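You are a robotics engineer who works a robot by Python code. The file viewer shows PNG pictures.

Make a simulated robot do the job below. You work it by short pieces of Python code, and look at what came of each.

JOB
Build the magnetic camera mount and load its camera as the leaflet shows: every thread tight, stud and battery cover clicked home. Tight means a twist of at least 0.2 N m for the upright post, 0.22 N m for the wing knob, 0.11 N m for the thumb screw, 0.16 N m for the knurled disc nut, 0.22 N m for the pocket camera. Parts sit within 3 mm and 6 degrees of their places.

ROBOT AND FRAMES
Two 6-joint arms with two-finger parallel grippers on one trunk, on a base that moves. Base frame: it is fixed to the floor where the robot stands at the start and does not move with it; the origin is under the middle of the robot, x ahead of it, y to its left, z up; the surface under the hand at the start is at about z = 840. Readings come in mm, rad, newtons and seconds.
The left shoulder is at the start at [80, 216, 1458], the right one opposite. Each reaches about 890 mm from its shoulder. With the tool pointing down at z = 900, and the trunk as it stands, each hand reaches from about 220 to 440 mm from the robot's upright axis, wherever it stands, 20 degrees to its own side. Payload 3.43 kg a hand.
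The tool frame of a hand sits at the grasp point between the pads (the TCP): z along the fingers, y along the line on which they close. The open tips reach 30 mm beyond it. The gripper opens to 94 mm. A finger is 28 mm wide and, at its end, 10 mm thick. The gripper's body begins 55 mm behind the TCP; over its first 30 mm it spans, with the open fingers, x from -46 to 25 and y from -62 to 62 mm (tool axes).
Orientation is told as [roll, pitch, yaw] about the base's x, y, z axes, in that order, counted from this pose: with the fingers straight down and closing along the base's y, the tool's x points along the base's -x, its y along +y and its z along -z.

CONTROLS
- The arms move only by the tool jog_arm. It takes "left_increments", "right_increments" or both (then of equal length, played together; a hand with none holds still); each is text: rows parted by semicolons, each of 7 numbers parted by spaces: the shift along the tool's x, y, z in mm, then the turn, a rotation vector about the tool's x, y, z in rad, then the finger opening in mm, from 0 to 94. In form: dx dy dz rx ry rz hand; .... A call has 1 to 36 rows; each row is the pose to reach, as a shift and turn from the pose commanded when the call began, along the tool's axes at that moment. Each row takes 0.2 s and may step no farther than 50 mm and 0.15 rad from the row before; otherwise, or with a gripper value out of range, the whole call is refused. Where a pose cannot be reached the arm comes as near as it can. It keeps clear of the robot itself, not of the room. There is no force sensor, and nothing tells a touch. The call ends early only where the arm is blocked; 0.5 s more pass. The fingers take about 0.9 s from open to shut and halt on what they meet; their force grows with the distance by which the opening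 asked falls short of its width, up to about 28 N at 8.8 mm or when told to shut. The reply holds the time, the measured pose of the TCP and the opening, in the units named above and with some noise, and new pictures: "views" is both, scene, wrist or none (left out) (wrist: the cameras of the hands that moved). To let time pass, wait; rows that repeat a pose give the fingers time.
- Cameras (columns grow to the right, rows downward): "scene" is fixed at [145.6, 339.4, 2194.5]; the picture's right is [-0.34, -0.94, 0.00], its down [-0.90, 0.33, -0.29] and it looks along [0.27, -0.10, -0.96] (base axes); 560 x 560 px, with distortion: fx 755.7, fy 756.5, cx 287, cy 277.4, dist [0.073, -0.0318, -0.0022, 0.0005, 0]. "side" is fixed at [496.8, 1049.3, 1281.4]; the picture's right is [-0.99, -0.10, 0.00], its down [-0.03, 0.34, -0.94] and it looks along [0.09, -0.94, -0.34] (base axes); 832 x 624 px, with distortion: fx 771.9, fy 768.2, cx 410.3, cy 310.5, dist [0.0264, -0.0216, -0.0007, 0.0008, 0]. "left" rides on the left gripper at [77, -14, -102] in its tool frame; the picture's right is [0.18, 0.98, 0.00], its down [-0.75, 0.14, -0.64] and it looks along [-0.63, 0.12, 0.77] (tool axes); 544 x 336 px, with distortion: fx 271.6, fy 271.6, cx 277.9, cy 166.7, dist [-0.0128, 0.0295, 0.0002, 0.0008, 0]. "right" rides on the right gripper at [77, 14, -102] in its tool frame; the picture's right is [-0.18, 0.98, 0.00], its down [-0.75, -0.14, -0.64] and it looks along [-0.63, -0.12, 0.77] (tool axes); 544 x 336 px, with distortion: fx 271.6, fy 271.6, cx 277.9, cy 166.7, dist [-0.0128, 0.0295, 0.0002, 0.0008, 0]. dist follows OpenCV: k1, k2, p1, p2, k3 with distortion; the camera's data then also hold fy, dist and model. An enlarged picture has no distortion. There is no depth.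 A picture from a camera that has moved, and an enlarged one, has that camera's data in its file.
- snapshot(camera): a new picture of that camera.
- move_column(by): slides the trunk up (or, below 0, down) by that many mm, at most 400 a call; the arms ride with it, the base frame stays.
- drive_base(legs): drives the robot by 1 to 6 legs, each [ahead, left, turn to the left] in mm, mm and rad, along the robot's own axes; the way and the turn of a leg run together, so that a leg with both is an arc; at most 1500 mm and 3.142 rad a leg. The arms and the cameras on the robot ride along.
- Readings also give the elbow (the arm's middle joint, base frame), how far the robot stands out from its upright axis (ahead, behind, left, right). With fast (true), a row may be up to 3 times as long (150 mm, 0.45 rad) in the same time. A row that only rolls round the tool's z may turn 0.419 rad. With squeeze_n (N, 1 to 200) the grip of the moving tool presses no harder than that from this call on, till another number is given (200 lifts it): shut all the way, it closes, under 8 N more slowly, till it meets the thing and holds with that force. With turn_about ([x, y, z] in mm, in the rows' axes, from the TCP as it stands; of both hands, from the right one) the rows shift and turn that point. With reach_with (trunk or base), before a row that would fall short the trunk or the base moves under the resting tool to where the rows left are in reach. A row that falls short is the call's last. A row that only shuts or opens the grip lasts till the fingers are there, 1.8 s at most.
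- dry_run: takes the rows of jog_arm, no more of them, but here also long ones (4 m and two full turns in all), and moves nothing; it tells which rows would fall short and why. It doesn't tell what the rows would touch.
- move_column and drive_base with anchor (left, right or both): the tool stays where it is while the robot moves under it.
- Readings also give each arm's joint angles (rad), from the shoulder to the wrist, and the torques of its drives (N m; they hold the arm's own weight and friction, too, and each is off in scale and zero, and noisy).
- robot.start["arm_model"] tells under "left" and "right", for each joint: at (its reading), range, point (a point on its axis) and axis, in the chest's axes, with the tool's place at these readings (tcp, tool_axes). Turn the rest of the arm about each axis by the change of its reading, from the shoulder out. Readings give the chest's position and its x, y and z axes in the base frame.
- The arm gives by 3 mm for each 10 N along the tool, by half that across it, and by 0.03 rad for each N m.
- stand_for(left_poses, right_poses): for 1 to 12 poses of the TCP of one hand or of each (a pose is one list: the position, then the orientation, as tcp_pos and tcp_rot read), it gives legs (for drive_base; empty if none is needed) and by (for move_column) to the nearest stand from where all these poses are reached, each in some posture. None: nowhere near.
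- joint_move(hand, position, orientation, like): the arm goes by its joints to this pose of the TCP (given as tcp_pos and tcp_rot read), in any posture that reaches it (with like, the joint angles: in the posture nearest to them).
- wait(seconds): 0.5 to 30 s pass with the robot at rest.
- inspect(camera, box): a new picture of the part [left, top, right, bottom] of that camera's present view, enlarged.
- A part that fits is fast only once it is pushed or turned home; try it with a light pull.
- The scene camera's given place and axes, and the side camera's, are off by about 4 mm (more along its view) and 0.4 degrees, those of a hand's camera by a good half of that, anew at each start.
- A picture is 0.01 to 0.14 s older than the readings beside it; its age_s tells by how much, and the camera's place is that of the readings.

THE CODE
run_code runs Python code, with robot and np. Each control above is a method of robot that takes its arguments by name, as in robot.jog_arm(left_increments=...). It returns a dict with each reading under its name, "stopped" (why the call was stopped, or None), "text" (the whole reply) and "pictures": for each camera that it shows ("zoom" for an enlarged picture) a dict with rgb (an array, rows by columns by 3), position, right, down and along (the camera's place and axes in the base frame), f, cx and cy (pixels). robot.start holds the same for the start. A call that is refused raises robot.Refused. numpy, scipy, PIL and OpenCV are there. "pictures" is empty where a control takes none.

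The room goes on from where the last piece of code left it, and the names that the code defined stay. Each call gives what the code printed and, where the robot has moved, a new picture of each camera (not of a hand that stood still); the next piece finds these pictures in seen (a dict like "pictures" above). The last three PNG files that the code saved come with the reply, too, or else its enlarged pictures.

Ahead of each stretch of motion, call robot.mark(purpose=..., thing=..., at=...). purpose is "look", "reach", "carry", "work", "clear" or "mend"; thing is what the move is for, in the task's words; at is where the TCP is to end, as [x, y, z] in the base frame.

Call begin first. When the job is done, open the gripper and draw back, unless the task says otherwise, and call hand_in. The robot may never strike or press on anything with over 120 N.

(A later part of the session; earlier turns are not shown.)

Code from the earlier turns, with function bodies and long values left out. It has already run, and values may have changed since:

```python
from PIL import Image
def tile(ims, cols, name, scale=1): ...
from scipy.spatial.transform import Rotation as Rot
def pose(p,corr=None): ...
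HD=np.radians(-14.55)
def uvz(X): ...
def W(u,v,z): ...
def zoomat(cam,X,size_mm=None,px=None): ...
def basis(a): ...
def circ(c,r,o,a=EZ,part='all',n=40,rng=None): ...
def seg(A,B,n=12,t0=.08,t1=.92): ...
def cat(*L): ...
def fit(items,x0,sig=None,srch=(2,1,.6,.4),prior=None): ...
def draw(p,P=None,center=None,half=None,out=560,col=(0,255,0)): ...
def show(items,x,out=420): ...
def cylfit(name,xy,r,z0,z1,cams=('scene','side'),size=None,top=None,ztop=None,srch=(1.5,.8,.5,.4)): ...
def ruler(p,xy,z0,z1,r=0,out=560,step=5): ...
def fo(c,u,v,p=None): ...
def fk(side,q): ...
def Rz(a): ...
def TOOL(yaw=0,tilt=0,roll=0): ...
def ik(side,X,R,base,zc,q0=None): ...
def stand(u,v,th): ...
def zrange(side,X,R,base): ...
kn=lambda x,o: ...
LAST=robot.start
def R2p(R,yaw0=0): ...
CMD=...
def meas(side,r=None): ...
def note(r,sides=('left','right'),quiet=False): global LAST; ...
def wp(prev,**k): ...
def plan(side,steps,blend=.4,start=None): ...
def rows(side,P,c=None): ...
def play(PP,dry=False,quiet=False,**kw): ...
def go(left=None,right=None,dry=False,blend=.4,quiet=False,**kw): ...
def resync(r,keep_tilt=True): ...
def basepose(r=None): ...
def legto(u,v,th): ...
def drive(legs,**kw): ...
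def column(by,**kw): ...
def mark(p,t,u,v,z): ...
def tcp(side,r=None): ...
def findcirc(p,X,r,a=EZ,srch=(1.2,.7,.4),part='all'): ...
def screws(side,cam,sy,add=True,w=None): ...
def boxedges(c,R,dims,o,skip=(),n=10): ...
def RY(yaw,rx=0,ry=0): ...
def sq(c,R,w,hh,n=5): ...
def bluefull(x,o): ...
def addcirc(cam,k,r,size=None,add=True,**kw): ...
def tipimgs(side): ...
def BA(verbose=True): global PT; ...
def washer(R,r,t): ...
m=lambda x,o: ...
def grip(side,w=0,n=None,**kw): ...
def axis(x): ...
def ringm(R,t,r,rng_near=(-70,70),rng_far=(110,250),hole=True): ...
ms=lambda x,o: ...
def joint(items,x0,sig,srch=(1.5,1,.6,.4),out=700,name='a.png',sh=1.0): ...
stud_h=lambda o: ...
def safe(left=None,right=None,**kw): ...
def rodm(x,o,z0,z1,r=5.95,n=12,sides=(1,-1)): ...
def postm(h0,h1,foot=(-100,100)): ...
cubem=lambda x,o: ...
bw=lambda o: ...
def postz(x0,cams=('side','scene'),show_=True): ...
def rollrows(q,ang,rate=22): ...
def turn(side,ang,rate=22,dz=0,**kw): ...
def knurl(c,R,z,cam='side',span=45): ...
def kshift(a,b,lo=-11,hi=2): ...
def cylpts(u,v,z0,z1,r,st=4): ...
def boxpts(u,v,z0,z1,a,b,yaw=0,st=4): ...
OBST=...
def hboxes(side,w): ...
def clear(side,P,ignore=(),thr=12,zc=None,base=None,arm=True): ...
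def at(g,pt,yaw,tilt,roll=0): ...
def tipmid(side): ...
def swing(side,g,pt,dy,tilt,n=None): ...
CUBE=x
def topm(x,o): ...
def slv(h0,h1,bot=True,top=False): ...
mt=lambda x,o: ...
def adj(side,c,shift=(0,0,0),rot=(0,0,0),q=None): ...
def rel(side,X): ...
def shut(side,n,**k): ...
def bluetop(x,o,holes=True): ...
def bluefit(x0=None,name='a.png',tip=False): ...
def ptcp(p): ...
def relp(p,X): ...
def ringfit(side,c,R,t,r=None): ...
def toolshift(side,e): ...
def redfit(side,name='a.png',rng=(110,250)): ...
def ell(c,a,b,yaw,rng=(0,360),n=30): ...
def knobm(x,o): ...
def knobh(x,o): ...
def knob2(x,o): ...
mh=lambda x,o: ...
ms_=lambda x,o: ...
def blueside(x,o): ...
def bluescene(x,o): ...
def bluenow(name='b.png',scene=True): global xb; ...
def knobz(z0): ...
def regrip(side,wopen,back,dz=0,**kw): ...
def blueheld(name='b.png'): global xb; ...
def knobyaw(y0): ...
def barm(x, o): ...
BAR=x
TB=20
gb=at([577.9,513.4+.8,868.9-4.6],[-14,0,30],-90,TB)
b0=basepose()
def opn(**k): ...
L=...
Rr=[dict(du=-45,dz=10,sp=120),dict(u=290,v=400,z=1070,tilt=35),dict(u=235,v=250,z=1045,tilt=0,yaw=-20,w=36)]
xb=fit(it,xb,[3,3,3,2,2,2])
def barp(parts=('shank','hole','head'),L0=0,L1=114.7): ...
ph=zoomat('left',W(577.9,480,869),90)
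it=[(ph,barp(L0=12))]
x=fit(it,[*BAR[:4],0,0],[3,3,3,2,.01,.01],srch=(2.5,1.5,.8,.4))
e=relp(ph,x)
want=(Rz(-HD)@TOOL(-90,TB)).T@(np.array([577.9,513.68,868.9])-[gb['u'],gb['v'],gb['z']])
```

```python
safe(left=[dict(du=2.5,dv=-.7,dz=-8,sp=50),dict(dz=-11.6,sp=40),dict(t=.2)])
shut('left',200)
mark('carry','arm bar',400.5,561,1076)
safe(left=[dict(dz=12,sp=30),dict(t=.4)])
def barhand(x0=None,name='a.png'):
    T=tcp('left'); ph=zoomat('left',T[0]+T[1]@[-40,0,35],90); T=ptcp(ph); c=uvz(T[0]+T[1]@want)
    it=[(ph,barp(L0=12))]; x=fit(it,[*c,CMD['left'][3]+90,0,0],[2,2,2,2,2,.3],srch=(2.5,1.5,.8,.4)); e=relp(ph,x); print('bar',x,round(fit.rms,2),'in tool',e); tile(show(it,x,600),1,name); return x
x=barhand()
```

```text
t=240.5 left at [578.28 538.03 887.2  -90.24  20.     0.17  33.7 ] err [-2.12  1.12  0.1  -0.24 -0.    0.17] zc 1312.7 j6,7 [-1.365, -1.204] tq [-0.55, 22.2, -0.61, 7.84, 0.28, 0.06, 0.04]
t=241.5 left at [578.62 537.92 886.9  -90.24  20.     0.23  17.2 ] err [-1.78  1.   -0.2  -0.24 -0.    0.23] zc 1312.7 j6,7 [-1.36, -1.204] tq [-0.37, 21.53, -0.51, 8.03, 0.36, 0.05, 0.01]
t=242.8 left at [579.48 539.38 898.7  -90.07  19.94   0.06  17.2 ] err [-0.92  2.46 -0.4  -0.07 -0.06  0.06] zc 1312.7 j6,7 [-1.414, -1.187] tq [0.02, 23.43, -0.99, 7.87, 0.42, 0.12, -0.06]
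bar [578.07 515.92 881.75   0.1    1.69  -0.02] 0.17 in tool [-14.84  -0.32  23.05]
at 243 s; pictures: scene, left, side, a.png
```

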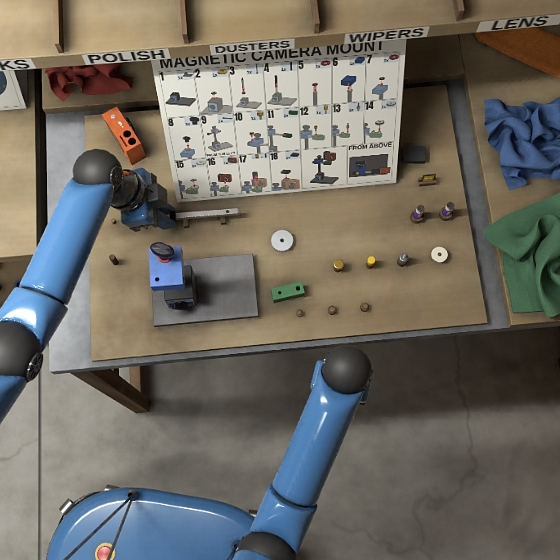

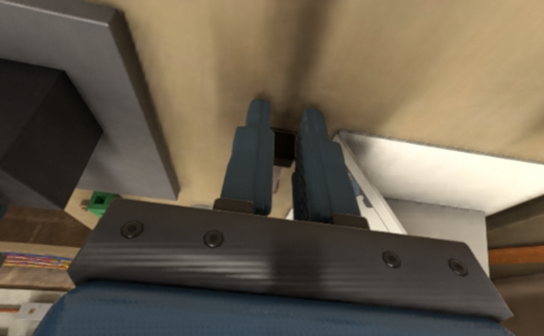

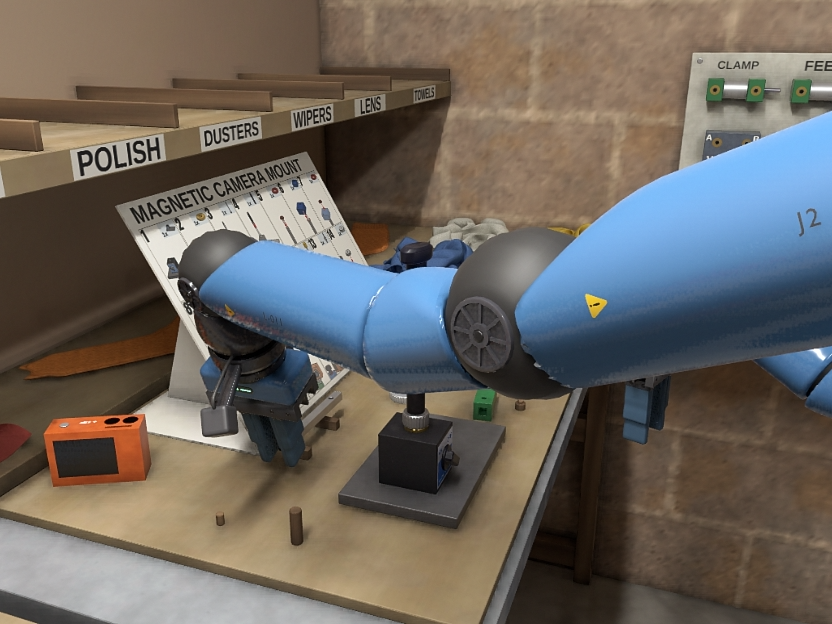

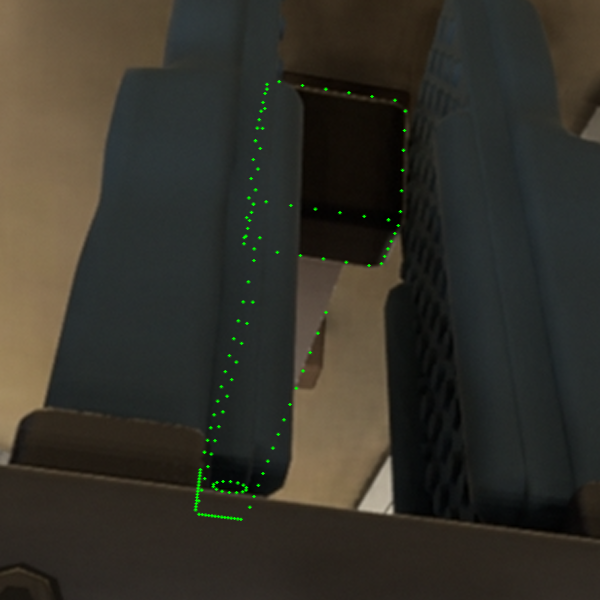

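```python
it=[(zoomat('scene',W(578,450,881)),barp(('shank','hole'),L0=15)),(zoomat('side',W(578,420,881)),barp(('shank','hole'),L0=85))]
x=fit(it,[578,513.7,881,0,0.5,0],[2,2,3,2,2,.3],srch=(2.5,1.5,.8,.4)); print(x,fit.rms); tile(show(it,x,700),2,'a.png')
```

```text
[578.93 513.86 878.39  -1.07  -1.    -0.26] 0.16939058049326186
at 243 s; pictures: a.png
```

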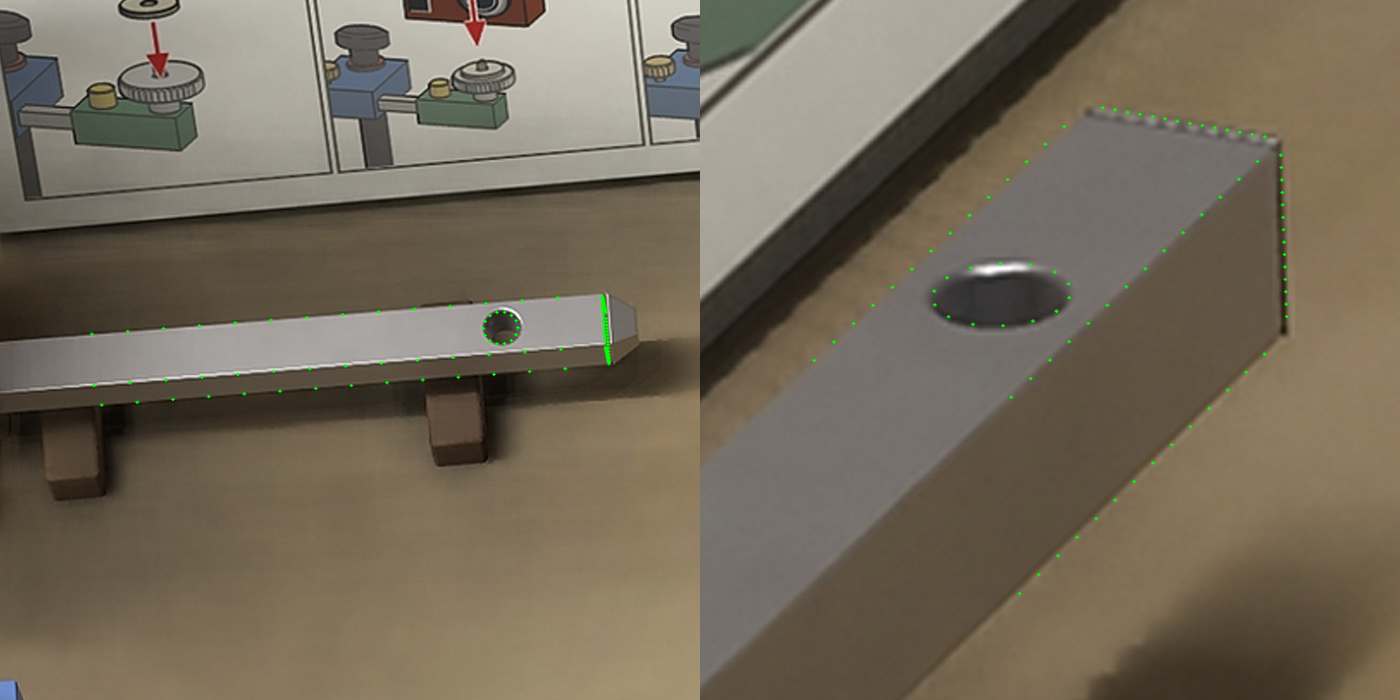

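```python
from scipy.spatial import cKDTree
def heldclear(side,P,pts,ignore=(),thr=25):
    Q=np.vstack([P[:1]]+[np.linspace(a,b,4)[1:] for a,b in zip(P[:-1],P[1:])]); out={}
    for n,O in OBST.items():
        if n in ignore: continue
        t=cKDTree(O); ds=[t.query(q[:3]+pts@(Rz(-HD)@TOOL(*q[3:6])).T)[0].min() for q in Q]
        if min(ds)<thr: out[n]=(round(float(min(ds)),1),round(np.argmin(ds)/3,1))
    print('held',out)
def intool(side,P): q=CMD[side]; return (P-q[:3])@(Rz(-HD)@TOOL(*q[3:6]))
del OBST['bar']
CMD['left'][:2]+=[-1.7,1.0]
HB=intool('left',boxpts(578,453,876,886,10,121))
off=CMD['left'][:3]-np.array([578,513.7,880.8])
column(196)
HOLE=np.array([400.75,537.85,1056.7])
tg=HOLE+[0,121+6,0]+off
st=[dict(u=545,v=660,z=tg[2]+8),dict(u=470,v=tg[1]+14,z=tg[2]+3),dict(u=tg[0],v=tg[1]+8,z=tg[2],sp=150),dict(v=tg[1],sp=40),dict(t=.4)]
P=plan('left',st); heldclear('left',P,HB); clear('left',P); go(left=st,dry=True)
```

```text
t=245.7 left at [ 579.03  537.92 1094.6   -90.07   19.94    0.06   17.2 ] err [ 0.33  0.   -0.5  -0.07 -0.06  0.06] zc 1504.8 j6,7 [-1.433, -1.18] tq [-0.11, 23.76, -0.55, 8.33, 0.43, 0.08, 0.0]
t=245.7 right at [ 236.16  249.64 1044.1   -20.06   -0.17   -0.     36.2 ] err [ 1.16 -0.36 -0.9  -0.06 -0.17 -0.  ] zc 1504.8 j6,7 [-1.995, -0.169] tq [0.73, 12.33, -1.18, 6.75, 0.07, 0.12, 0.08]
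chest moved 192.0999999999999
held {'blue': (6.0, np.float64(10.0))}
clearance left {}
13 rows: every row is in reach
at 246 s; pictures: scene, right, left, side
```

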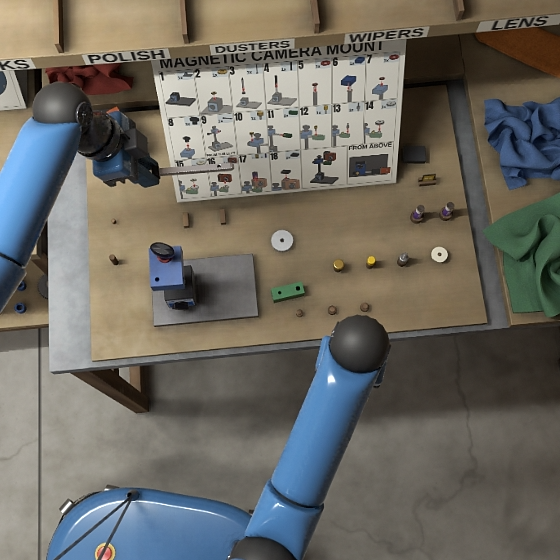

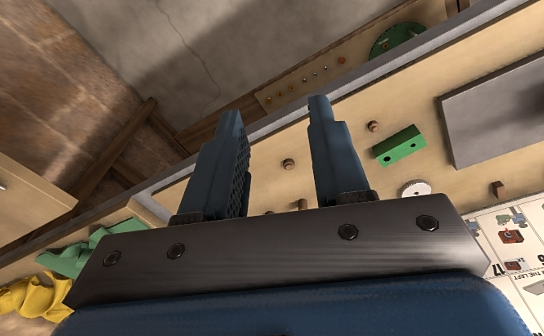

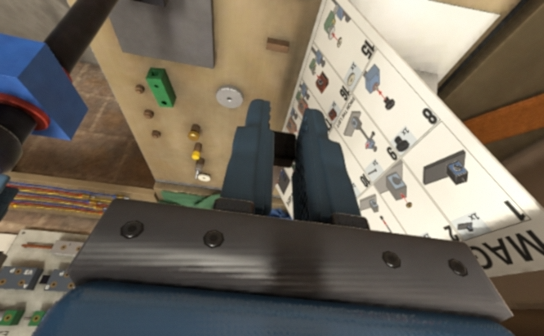

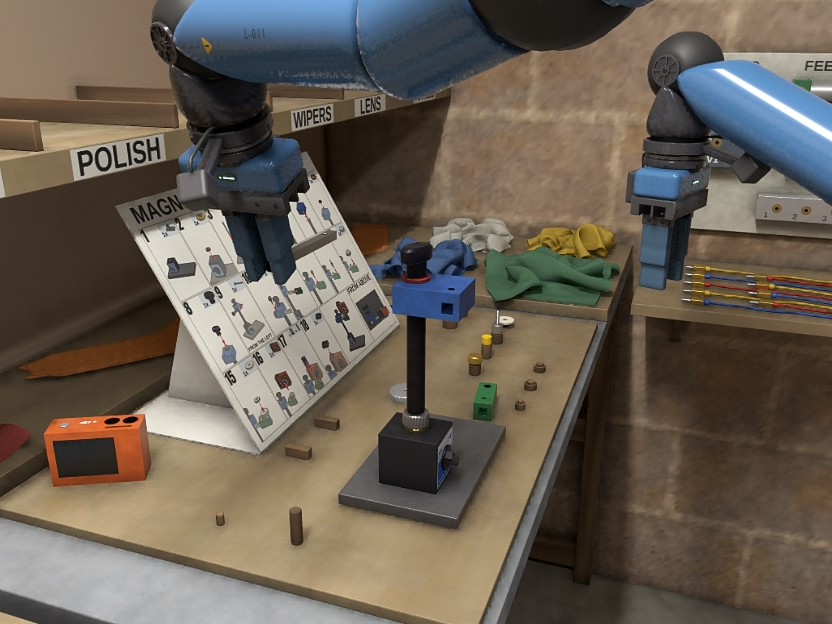

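```python
safe(left=st)
c=HOLE+[0,50,0]
pp=[zoomat('scene',W(*c)),zoomat('side',W(*c))]
tile([p['rgb'] for p in pp],2,'b.png')
it=[(pp[0],barp(L0=10)),(pp[1],barp(('shank','hole'),L0=25))]
x=fit(it,[HOLE[0],HOLE[1]+127,HOLE[2],0,0.5,0],[3,3,3,2,2,.5],srch=(2.5,1.5,.8,.4)); print(x,fit.rms); tile(show(it,x,700),2,'a.png')
def bartip(x): R=Rz(np.radians(x[3]))@Rot.from_rotvec(np.radians([x[4],x[5],0])).as_matrix(); return x[:3]+R@[0,-115.5,0]
print('tip - hole',bartip(x)-HOLE); xr=x
```

```text
t=248.4 left at [ 401.97  689.91 1075.2   -90.13   19.94    0.06   17.2 ] err [ 0.52  0.84  0.2  -0.13 -0.06  0.06] zc 1504.9 j6,7 [-1.922, -1.175] tq [-0.16, 12.9, -0.69, 7.87, 0.47, 0.2, -0.03]
[ 402.41  664.45 1054.75   -0.94   -0.67   -0.41] 0.16856466064466608
tip - hole [-0.24 11.13 -0.61]
at 248 s; pictures: scene, left, side, b.png, a.png
```

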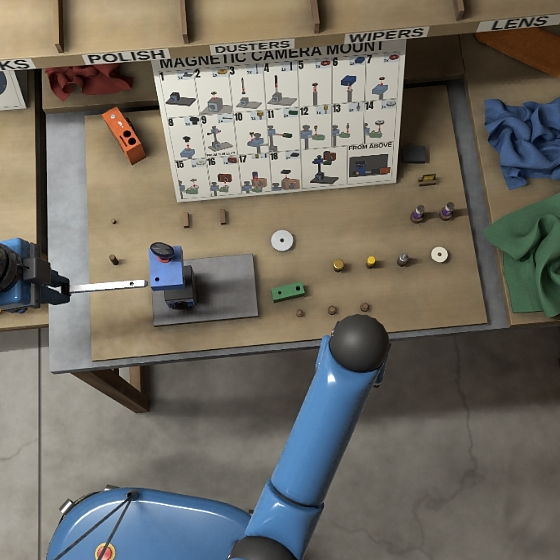

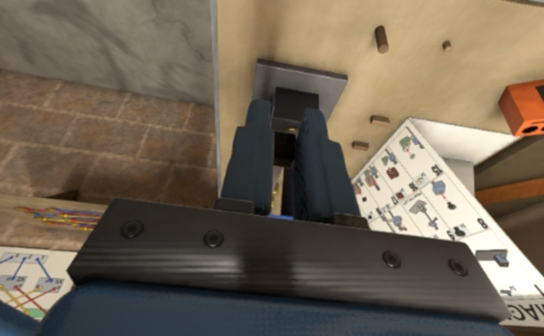

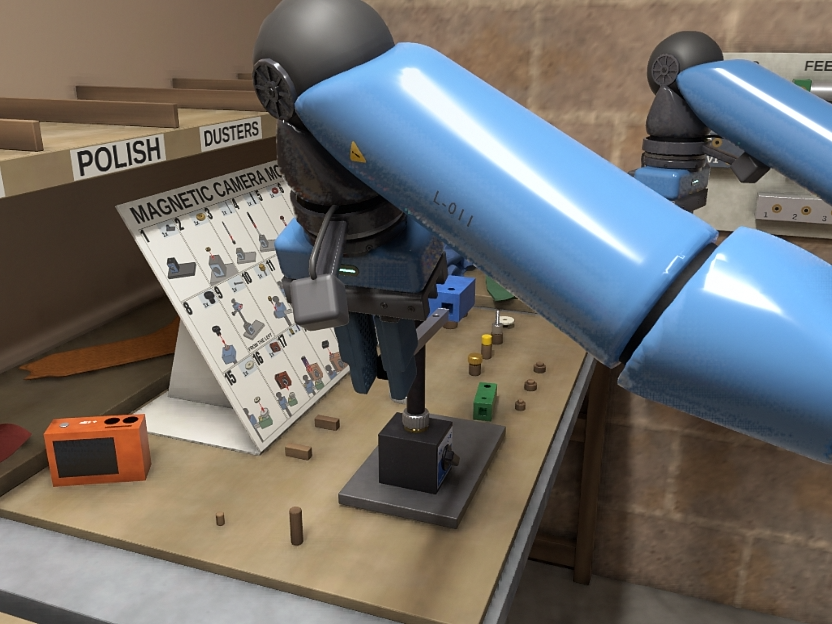

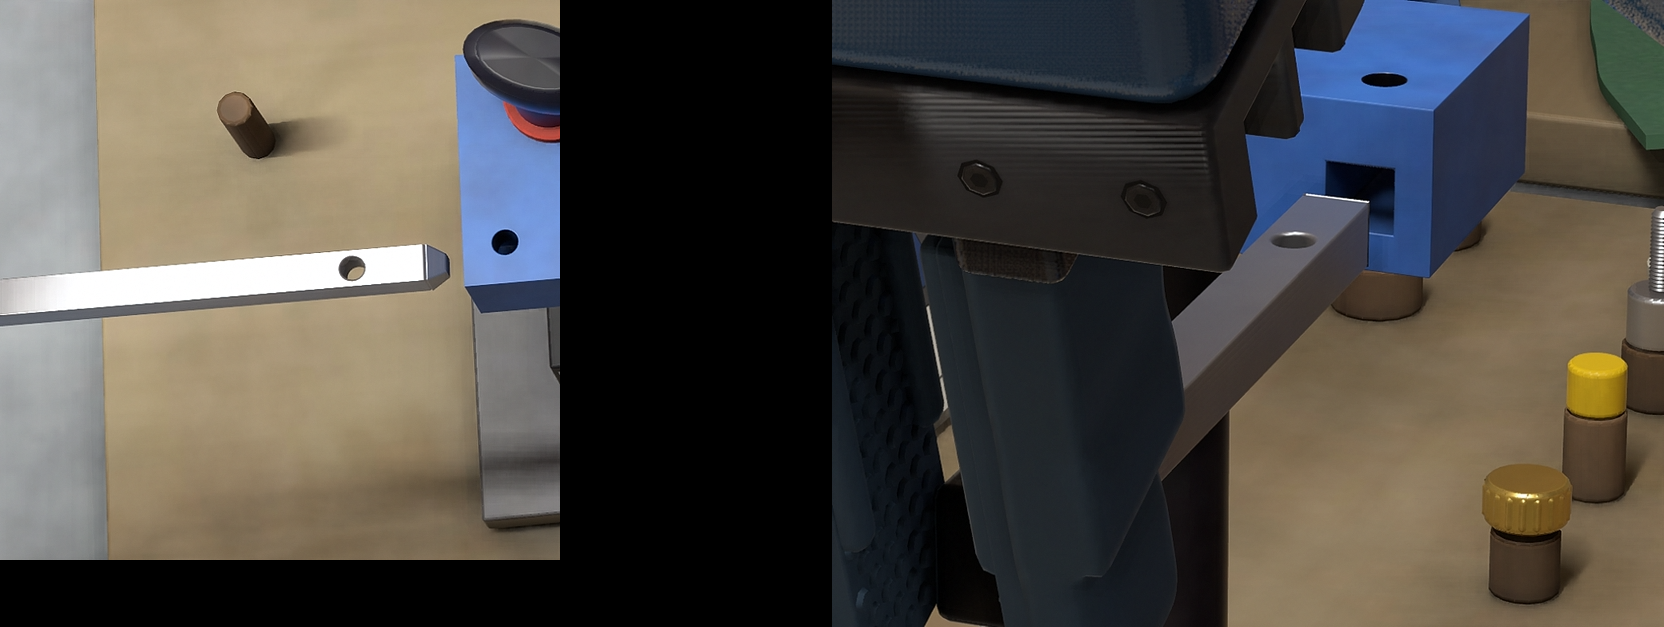

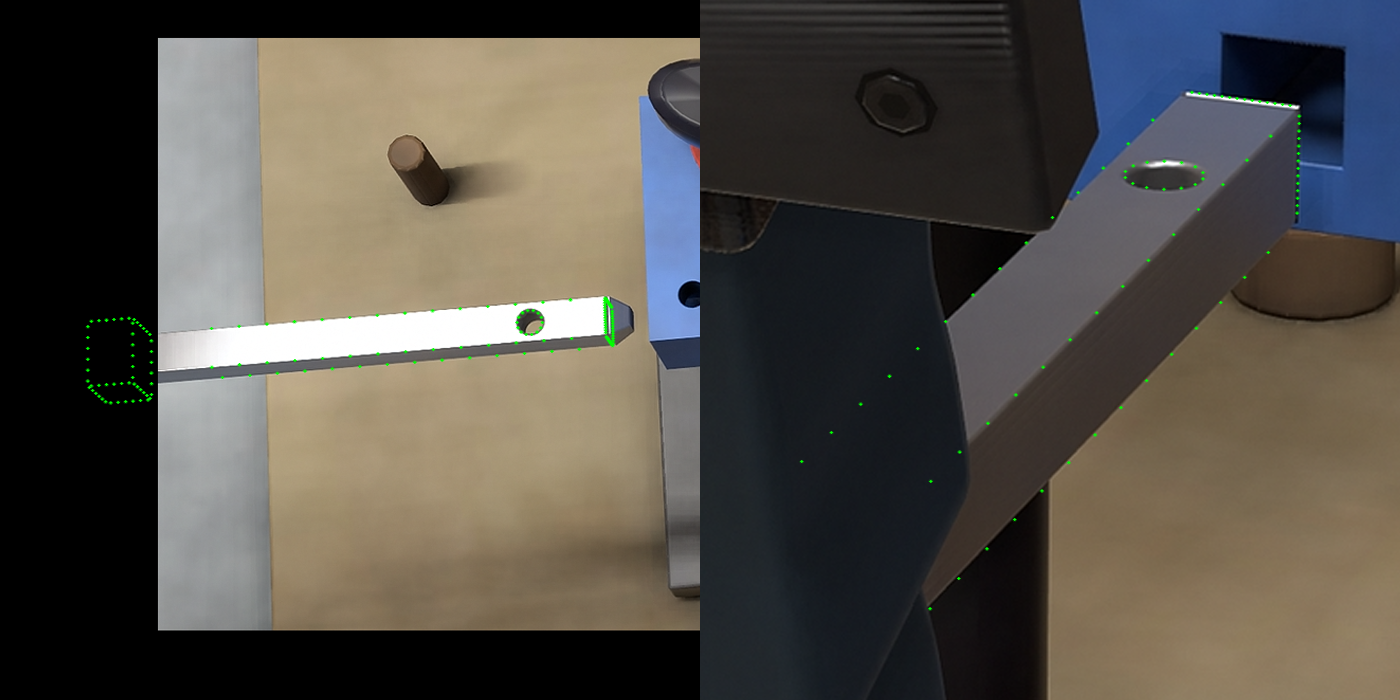

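```python
p0=zoomat('scene',W(*(HOLE+[0,110,0]))); p1=zoomat('side',W(*(HOLE+[0,110,0])))
def barside(x,o):
    R=Rz(HD+np.radians(x[3]))@Rot.from_rotvec(np.radians([x[4],x[5],0])).as_matrix(); c=W(*x[:3]); P=lambda a,b,h_: c+R@[a,b,h_]; s_=4.93
    return cat(seg(P(-s_,-50,s_),P(-s_,-114.7,s_)),seg(P(-s_,-50,-s_),P(-s_,-114.7,-s_)),seg(P(s_,-95,s_),P(s_,-114.7,s_),6),seg(P(-s_,-115.2,s_),P(s_,-115.2,s_),6),seg(P(-s_,-115,s_),P(-s_,-115,-s_),6),circ(P(0,-96.2,s_),3.3,o,n=14))
def barscene(L0,L1):
    def m(x,o):
        R=Rz(HD+np.radians(x[3]))@Rot.from_rotvec(np.radians([x[4],x[5],0])).as_matrix(); c=W(*x[:3]); P=lambda a,b,h_: c+R@[a,b,h_]; s_=4.93
        L=[seg(P(a,-L0,h_),P(a,-L1,h_),14) for a,h_ in[(s_,s_),(-s_,s_),(-s_,-s_)]]
        if L1>110: L+=[seg(P(-s_,-114.9,s_),P(s_,-114.9,s_),6),circ(P(0,-96.2,s_),3.1,o,n=14)]
        return cat(*L)
    return m
it=[(pp[0],barscene(30,114)),(p0,barscene(3,40)),(pp[1],barside)]
x=fit(it,[401.6,664.6,1056.5,-.4,.3,0],[1,1,1,2,2,.5],srch=(.9,.6,.4)); print(x,fit.rms,'tip - hole',bartip(x)-HOLE); xr=x
hm=lambda x,o: sq(W(x[0],HOLE[1],x[1]),RY(0),x[2],x[2]); y=fit([(pp[1],hm)],[HOLE[0],HOLE[2],10.6],[1,1,.3],srch=(.8,.5,.4)); print('hole',y)
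tile(show(it,x,520)+[draw(p1,barp(('head',))(x,pose(p1)[0])[0],out=520)],2,'a.png')
```

```text
[ 402.24  664.58 1054.86   -0.76   -0.53   -0.48] 0.16118766436274695 tip - hole [-0.04 11.25 -0.76]
hole [ 400.75 1056.73   10.5 ]
at 248 s; pictures: a.png
```

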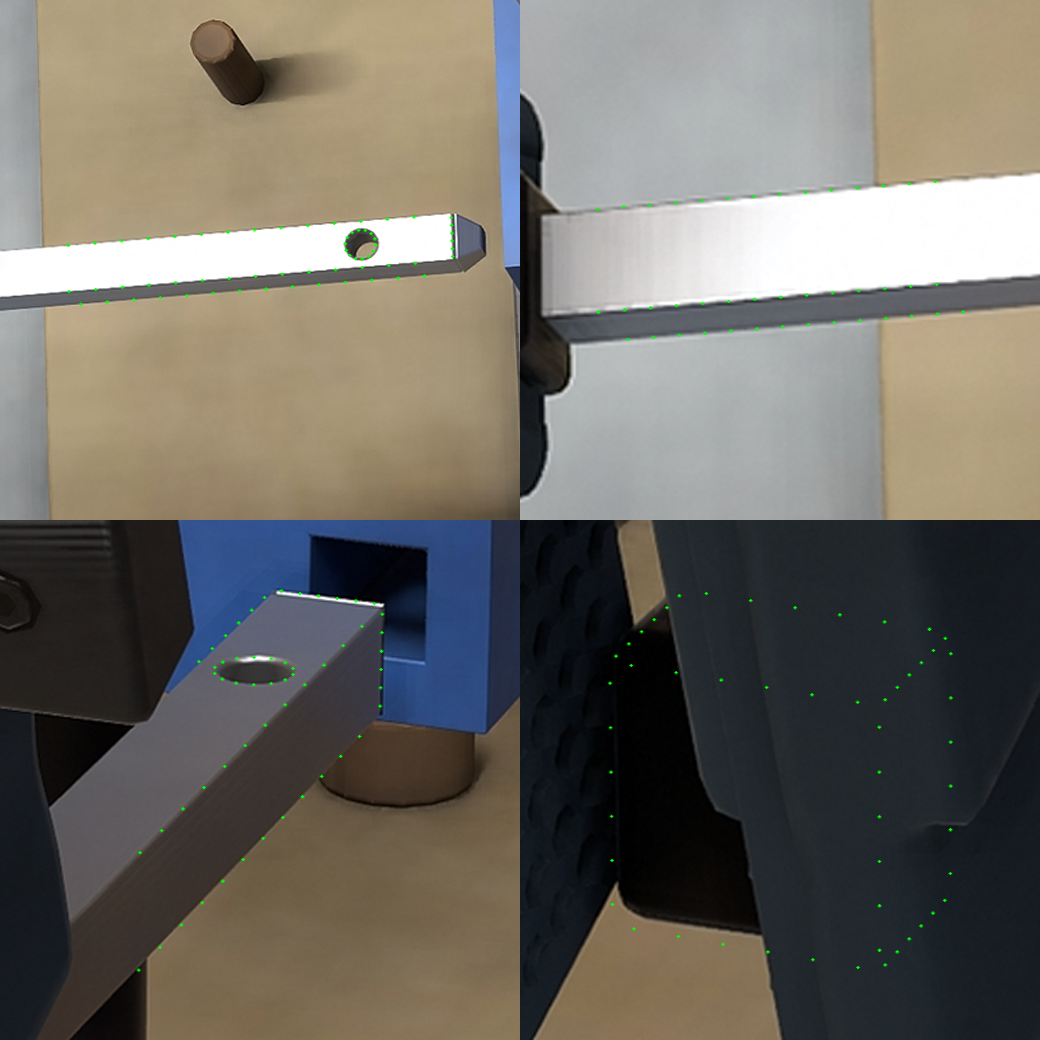

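```python
safe(left=[dict(dz=.7,dv=-3,sp=20),dict(dv=-30,du=-.15,sp=25),dict(t=.2)])
tile([zoomat('scene',W(*(HOLE+[0,20,0])))['rgb'],zoomat('side',W(*(HOLE+[0,20,0])))['rgb']],2,'a.png')
```

```text
t=250.5 left at [ 401.58  657.58 1076.2   -90.19   20.05    0.06   17.1 ] err [ 0.28  1.51  0.5  -0.19  0.05  0.06] zc 1504.8 j6,7 [-1.892, -1.114] tq [-0.26, 13.3, -0.68, 7.79, 0.42, 0.19, -0.05]
at 251 s; pictures: scene, left, side, a.png
```

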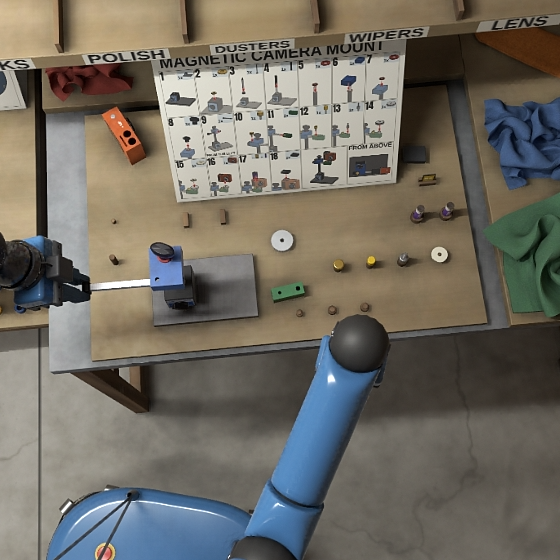

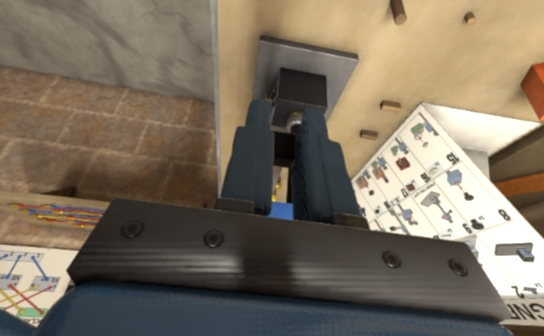

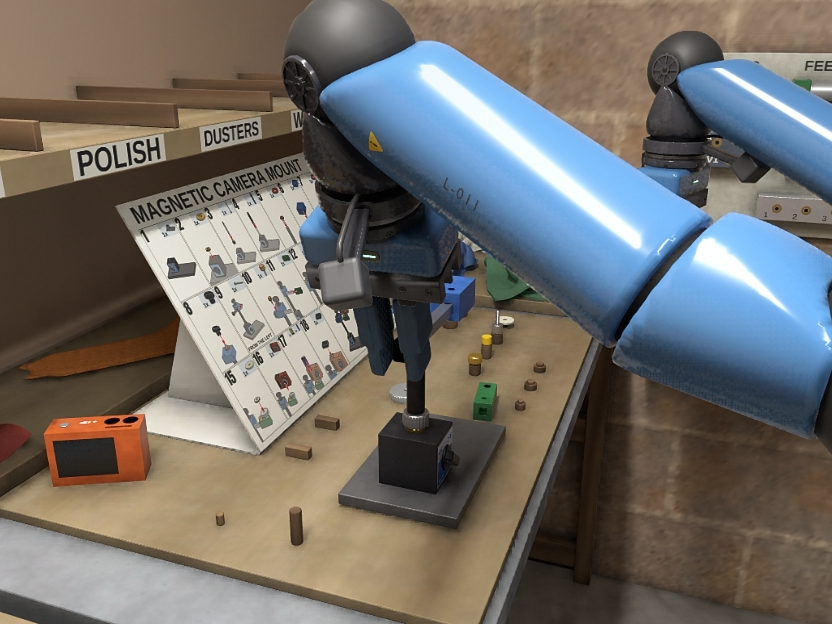

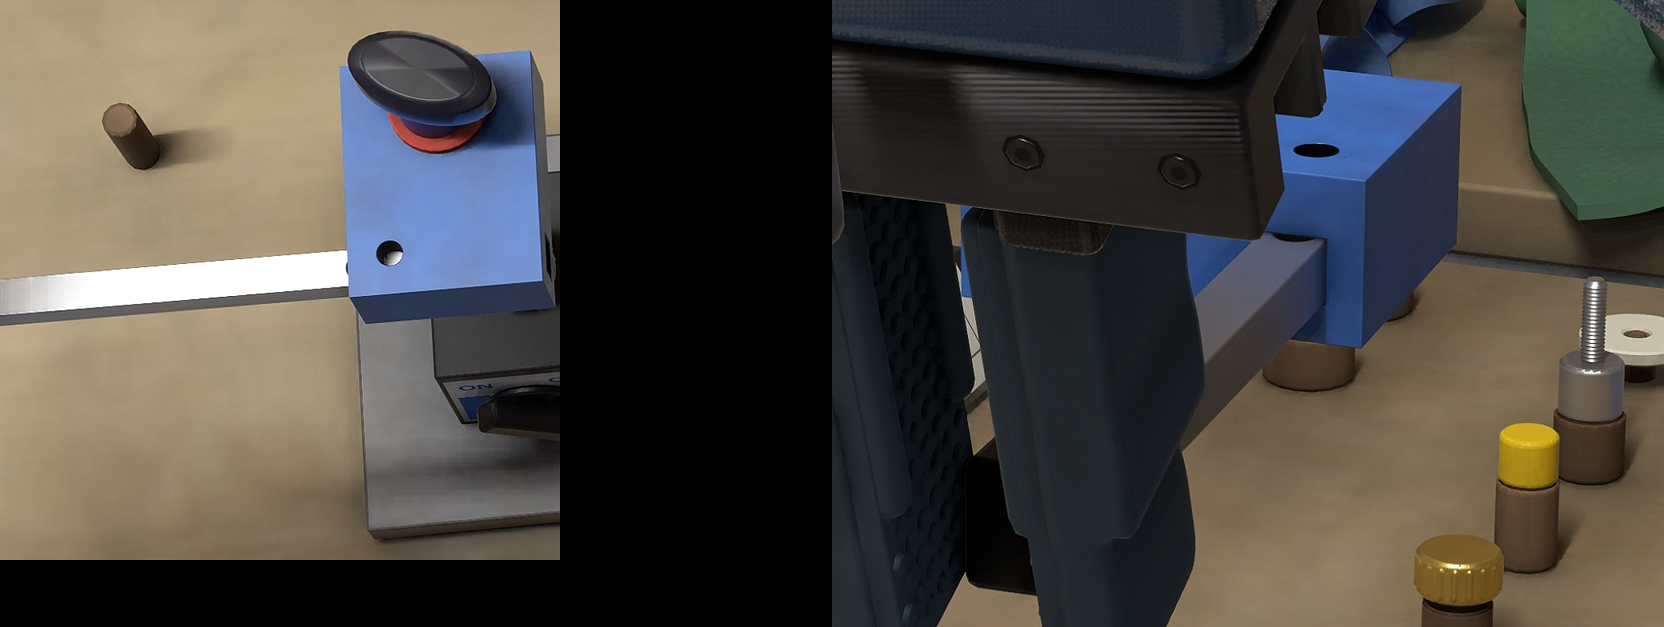

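```python
mark('work','arm bar',400.8,562,1076)
st=[dict(dv=-90,du=-.45,sp=55),dict(t=.3)]; clear('left',plan('left',st+[dict(dv=-4)]),thr=20)
safe(left=st)
def barout(x0,name='a.png'):
    it=[(zoomat('scene',W(400.5,455,1060)),barscene(66,114)),(zoomat('side',W(400.5,445,1060)),lambda x,o:cat(*[(lambda P,T:(P,T))(*barside(x,o))]))]
    x=fit(it[:1],x0,[1,3,.2,1,.1,.1],srch=(2,1,.6,.4)); print('bar',x,round(fit.rms,2),'gap at head',x[1]-HOLE[1]); tile(show(it[:1],x,520)+[it[1][0]['rgb']],2,name); return x
xr=barout([400.8,541.6,1056.6,-.2,0,0])
```

```text
clearance left {'blue': (1.5, 'f+', 11.0)}
t=253.1 left at [ 400.33  567.27 1076.7   -90.13   20.05    0.17   17.1 ] err [-0.52  1.2   1.   -0.13  0.05  0.17] zc 1504.6 j6,7 [-1.792, -0.958] tq [0.04, 14.11, -0.61, 7.11, 0.36, 0.09, -0.09]
bar [ 400.81  542.12 1056.58   -0.27    0.01    0.  ] 0.17 gap at head 4.268027960776294
at 253 s; pictures: scene, left, side, a.png
```

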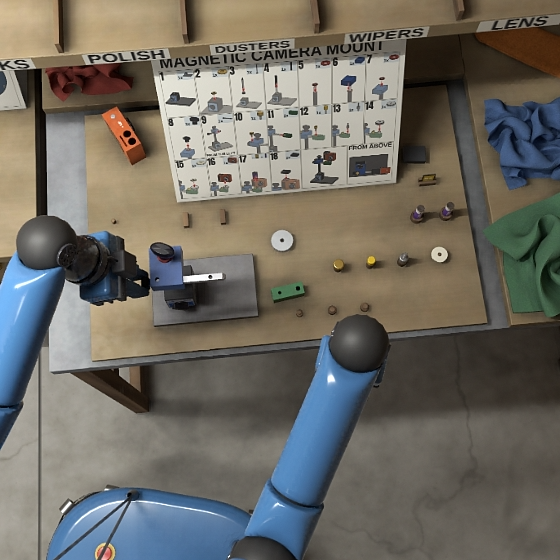

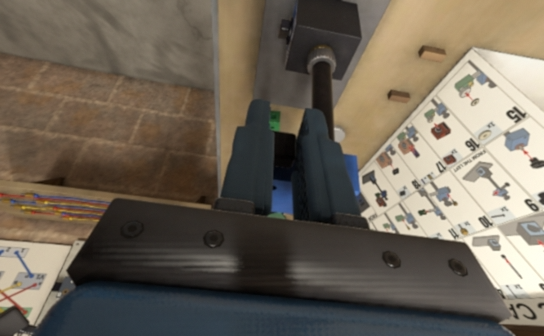

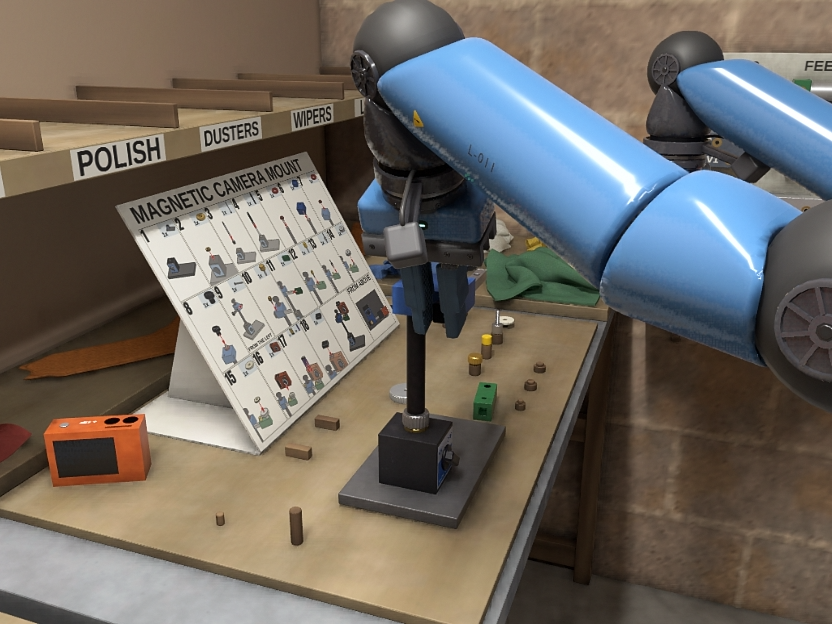

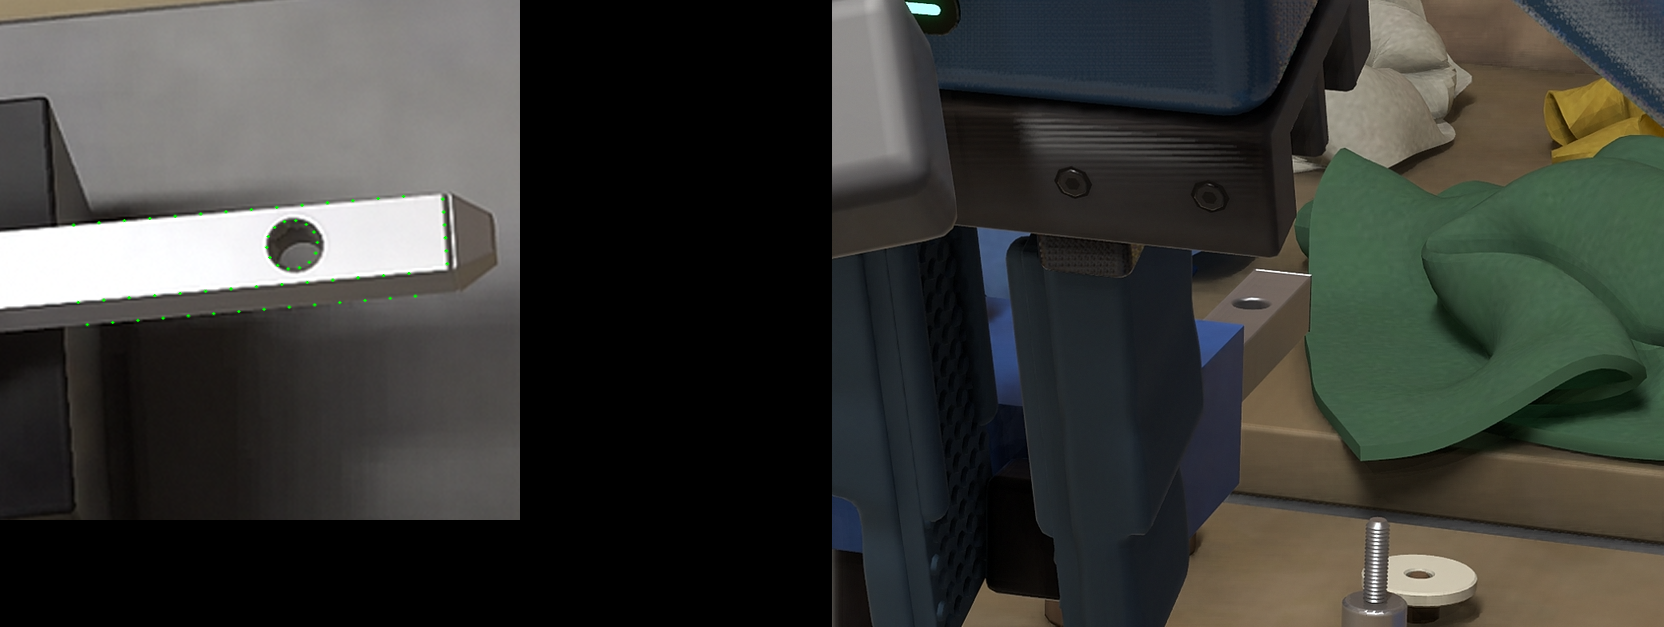

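```python
safe(left=[dict(dv=-5.2,sp=10),dict(t=.3)])
xr=barout([400.8,537.6,1056.6,-.25,0,0])
```

```text
t=254.6 left at [ 401.99  563.25 1076.6   -90.13   20.05    0.06   17.1 ] err [ 1.14  2.39  0.9  -0.13  0.05  0.06] zc 1504.6 j6,7 [-1.789, -0.955] tq [-1.66, 14.84, -0.63, 7.84, 0.62, 0.42, -0.04]
bar [ 400.88  538.58 1056.58   -0.34    0.01   -0.  ] 0.17 gap at head 0.7265883327195297
at 255 s; pictures: scene, left, side, a.png
```

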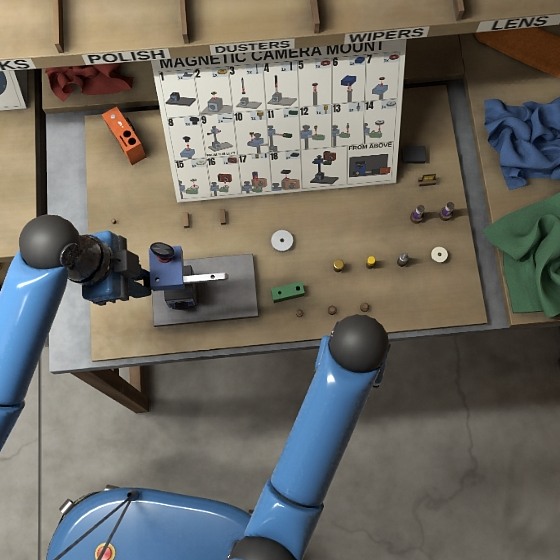

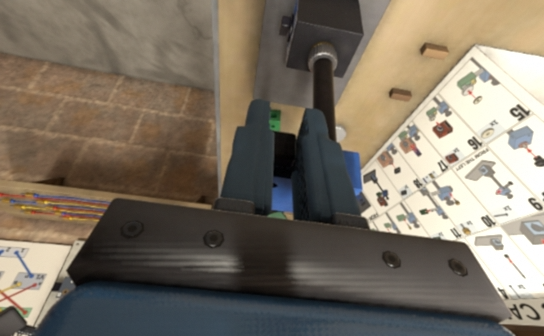

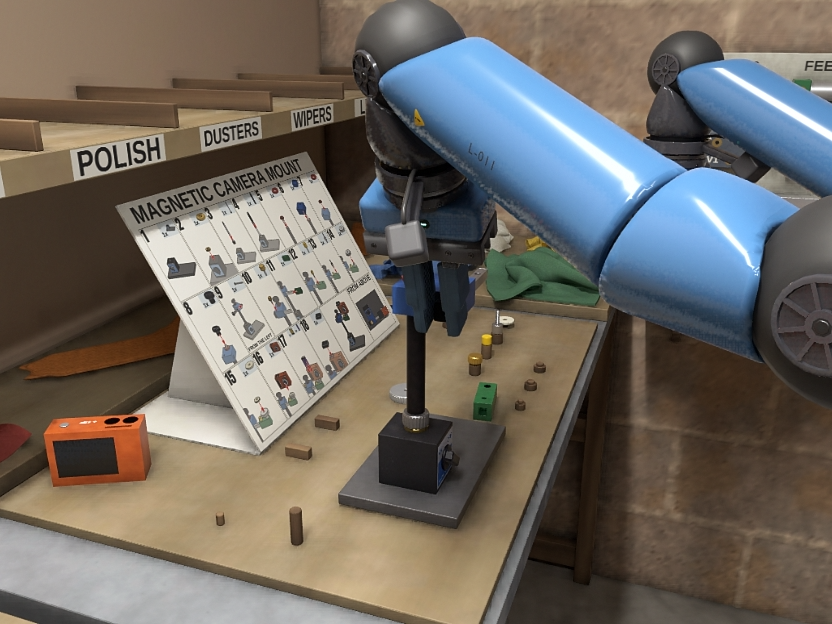

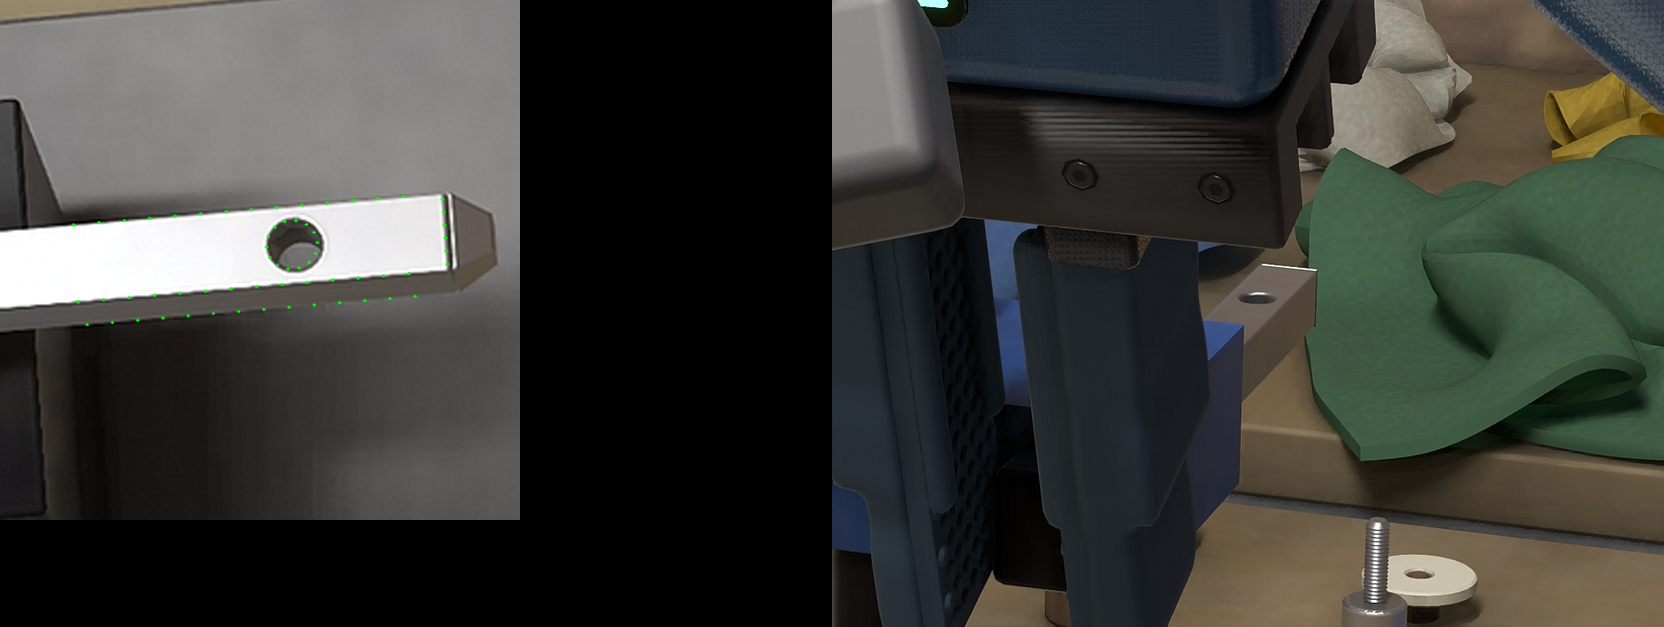

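```python
OBST['bar']=np.vstack([boxpts(400.6,477.5,1051.6,1061.6,10,121),boxpts(400.8,544,1048,1065,17,12)])
mark('clear','arm bar',243,880,1000)
play({'left':np.array([wp(CMD['left'],dv=1.3),wp(CMD['left'],dv=1.3,w=32)])})
st=[dict(dv=35,dz=5,sp=100),dict(u=340,v=720,z=1030,yaw=-55,tilt=12),dict(u=245,v=870,z=1000,yaw=-10,tilt=0)]
clear('left',plan('left',st)); safe(left=st)
S2=(-130,290,0)
tasks=[('right','thumb',W(458,223,900),TOOL()),('right','thumb on',W(400.7,526.8,1125),TOOL()),('right','thumb in',W(400.7,526.8,1098),TOOL()),('right','green',W(417,322,885),TOOL(90)),('right','green on',W(400.7,370,1080),TOOL(90)),
('right','pin',W(458,163.5,903),TOOL()),('right','pin on',W(400.7,442,1125),TOOL()),('right','stud on',W(400.7,408,1125),TOOL()),('right','disc',W(519,322,884),TOOL()),('right','disc on',W(400.7,408,1140),TOOL()),('right','white',W(462,34,889),TOOL())]
print([(n,zrange(sd,X,R,stand(*S2))) for sd,n,X,R in tasks])
xr=barout([400.8,538.4,1056.6,-.25,0,0]); print(legto(*S2))
```

```text
t=255.5 left at [ 400.59  562.68 1075.7   -90.13   20.05    0.06   32.3 ] err [-0.26  0.52 -0.   -0.13  0.05  0.06] zc 1504.6 j6,7 [-1.789, -0.955] tq [-0.09, 15.19, -0.48, 7.47, 0.25, 0.14, 0.01]
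clearance left {'blue': (6.0, 'f+', 0.0), 'bar': (7.4, 'f-', 0.0)}
t=258.9 left at [247.4  871.09 999.8   -9.97   0.06  -0.23  32.3 ] err [ 2.4   1.09 -0.2   0.03  0.06 -0.23] zc 1504.6 j6,7 [-1.876, -0.201] tq [-0.76, 3.5, -0.46, 7.89, -0.05, -0.13, 0.0]
[('thumb', (1304, 1508)), ('thumb on', (1388, 1508)), ('thumb in', (1352, 1508)), ('green', (1280, 1508)), ('green on', (1472, 1508)), ('pin', (1316, 1508)), ('pin on', (1472, 1508)), ('stud on', (1496, 1508)), ('disc', (1172, 1364)), ('disc on', (1508, 1508)), ('white', (1304, 1508))]
bar [ 400.88  538.57 1056.58   -0.34    0.01   -0.01] 0.16 gap at head 0.7188604950869149
[57.69150187000399, -385.0855804317554, 0.2646921683784638]
at 259 s; pictures: scene, left, side, a.png
```

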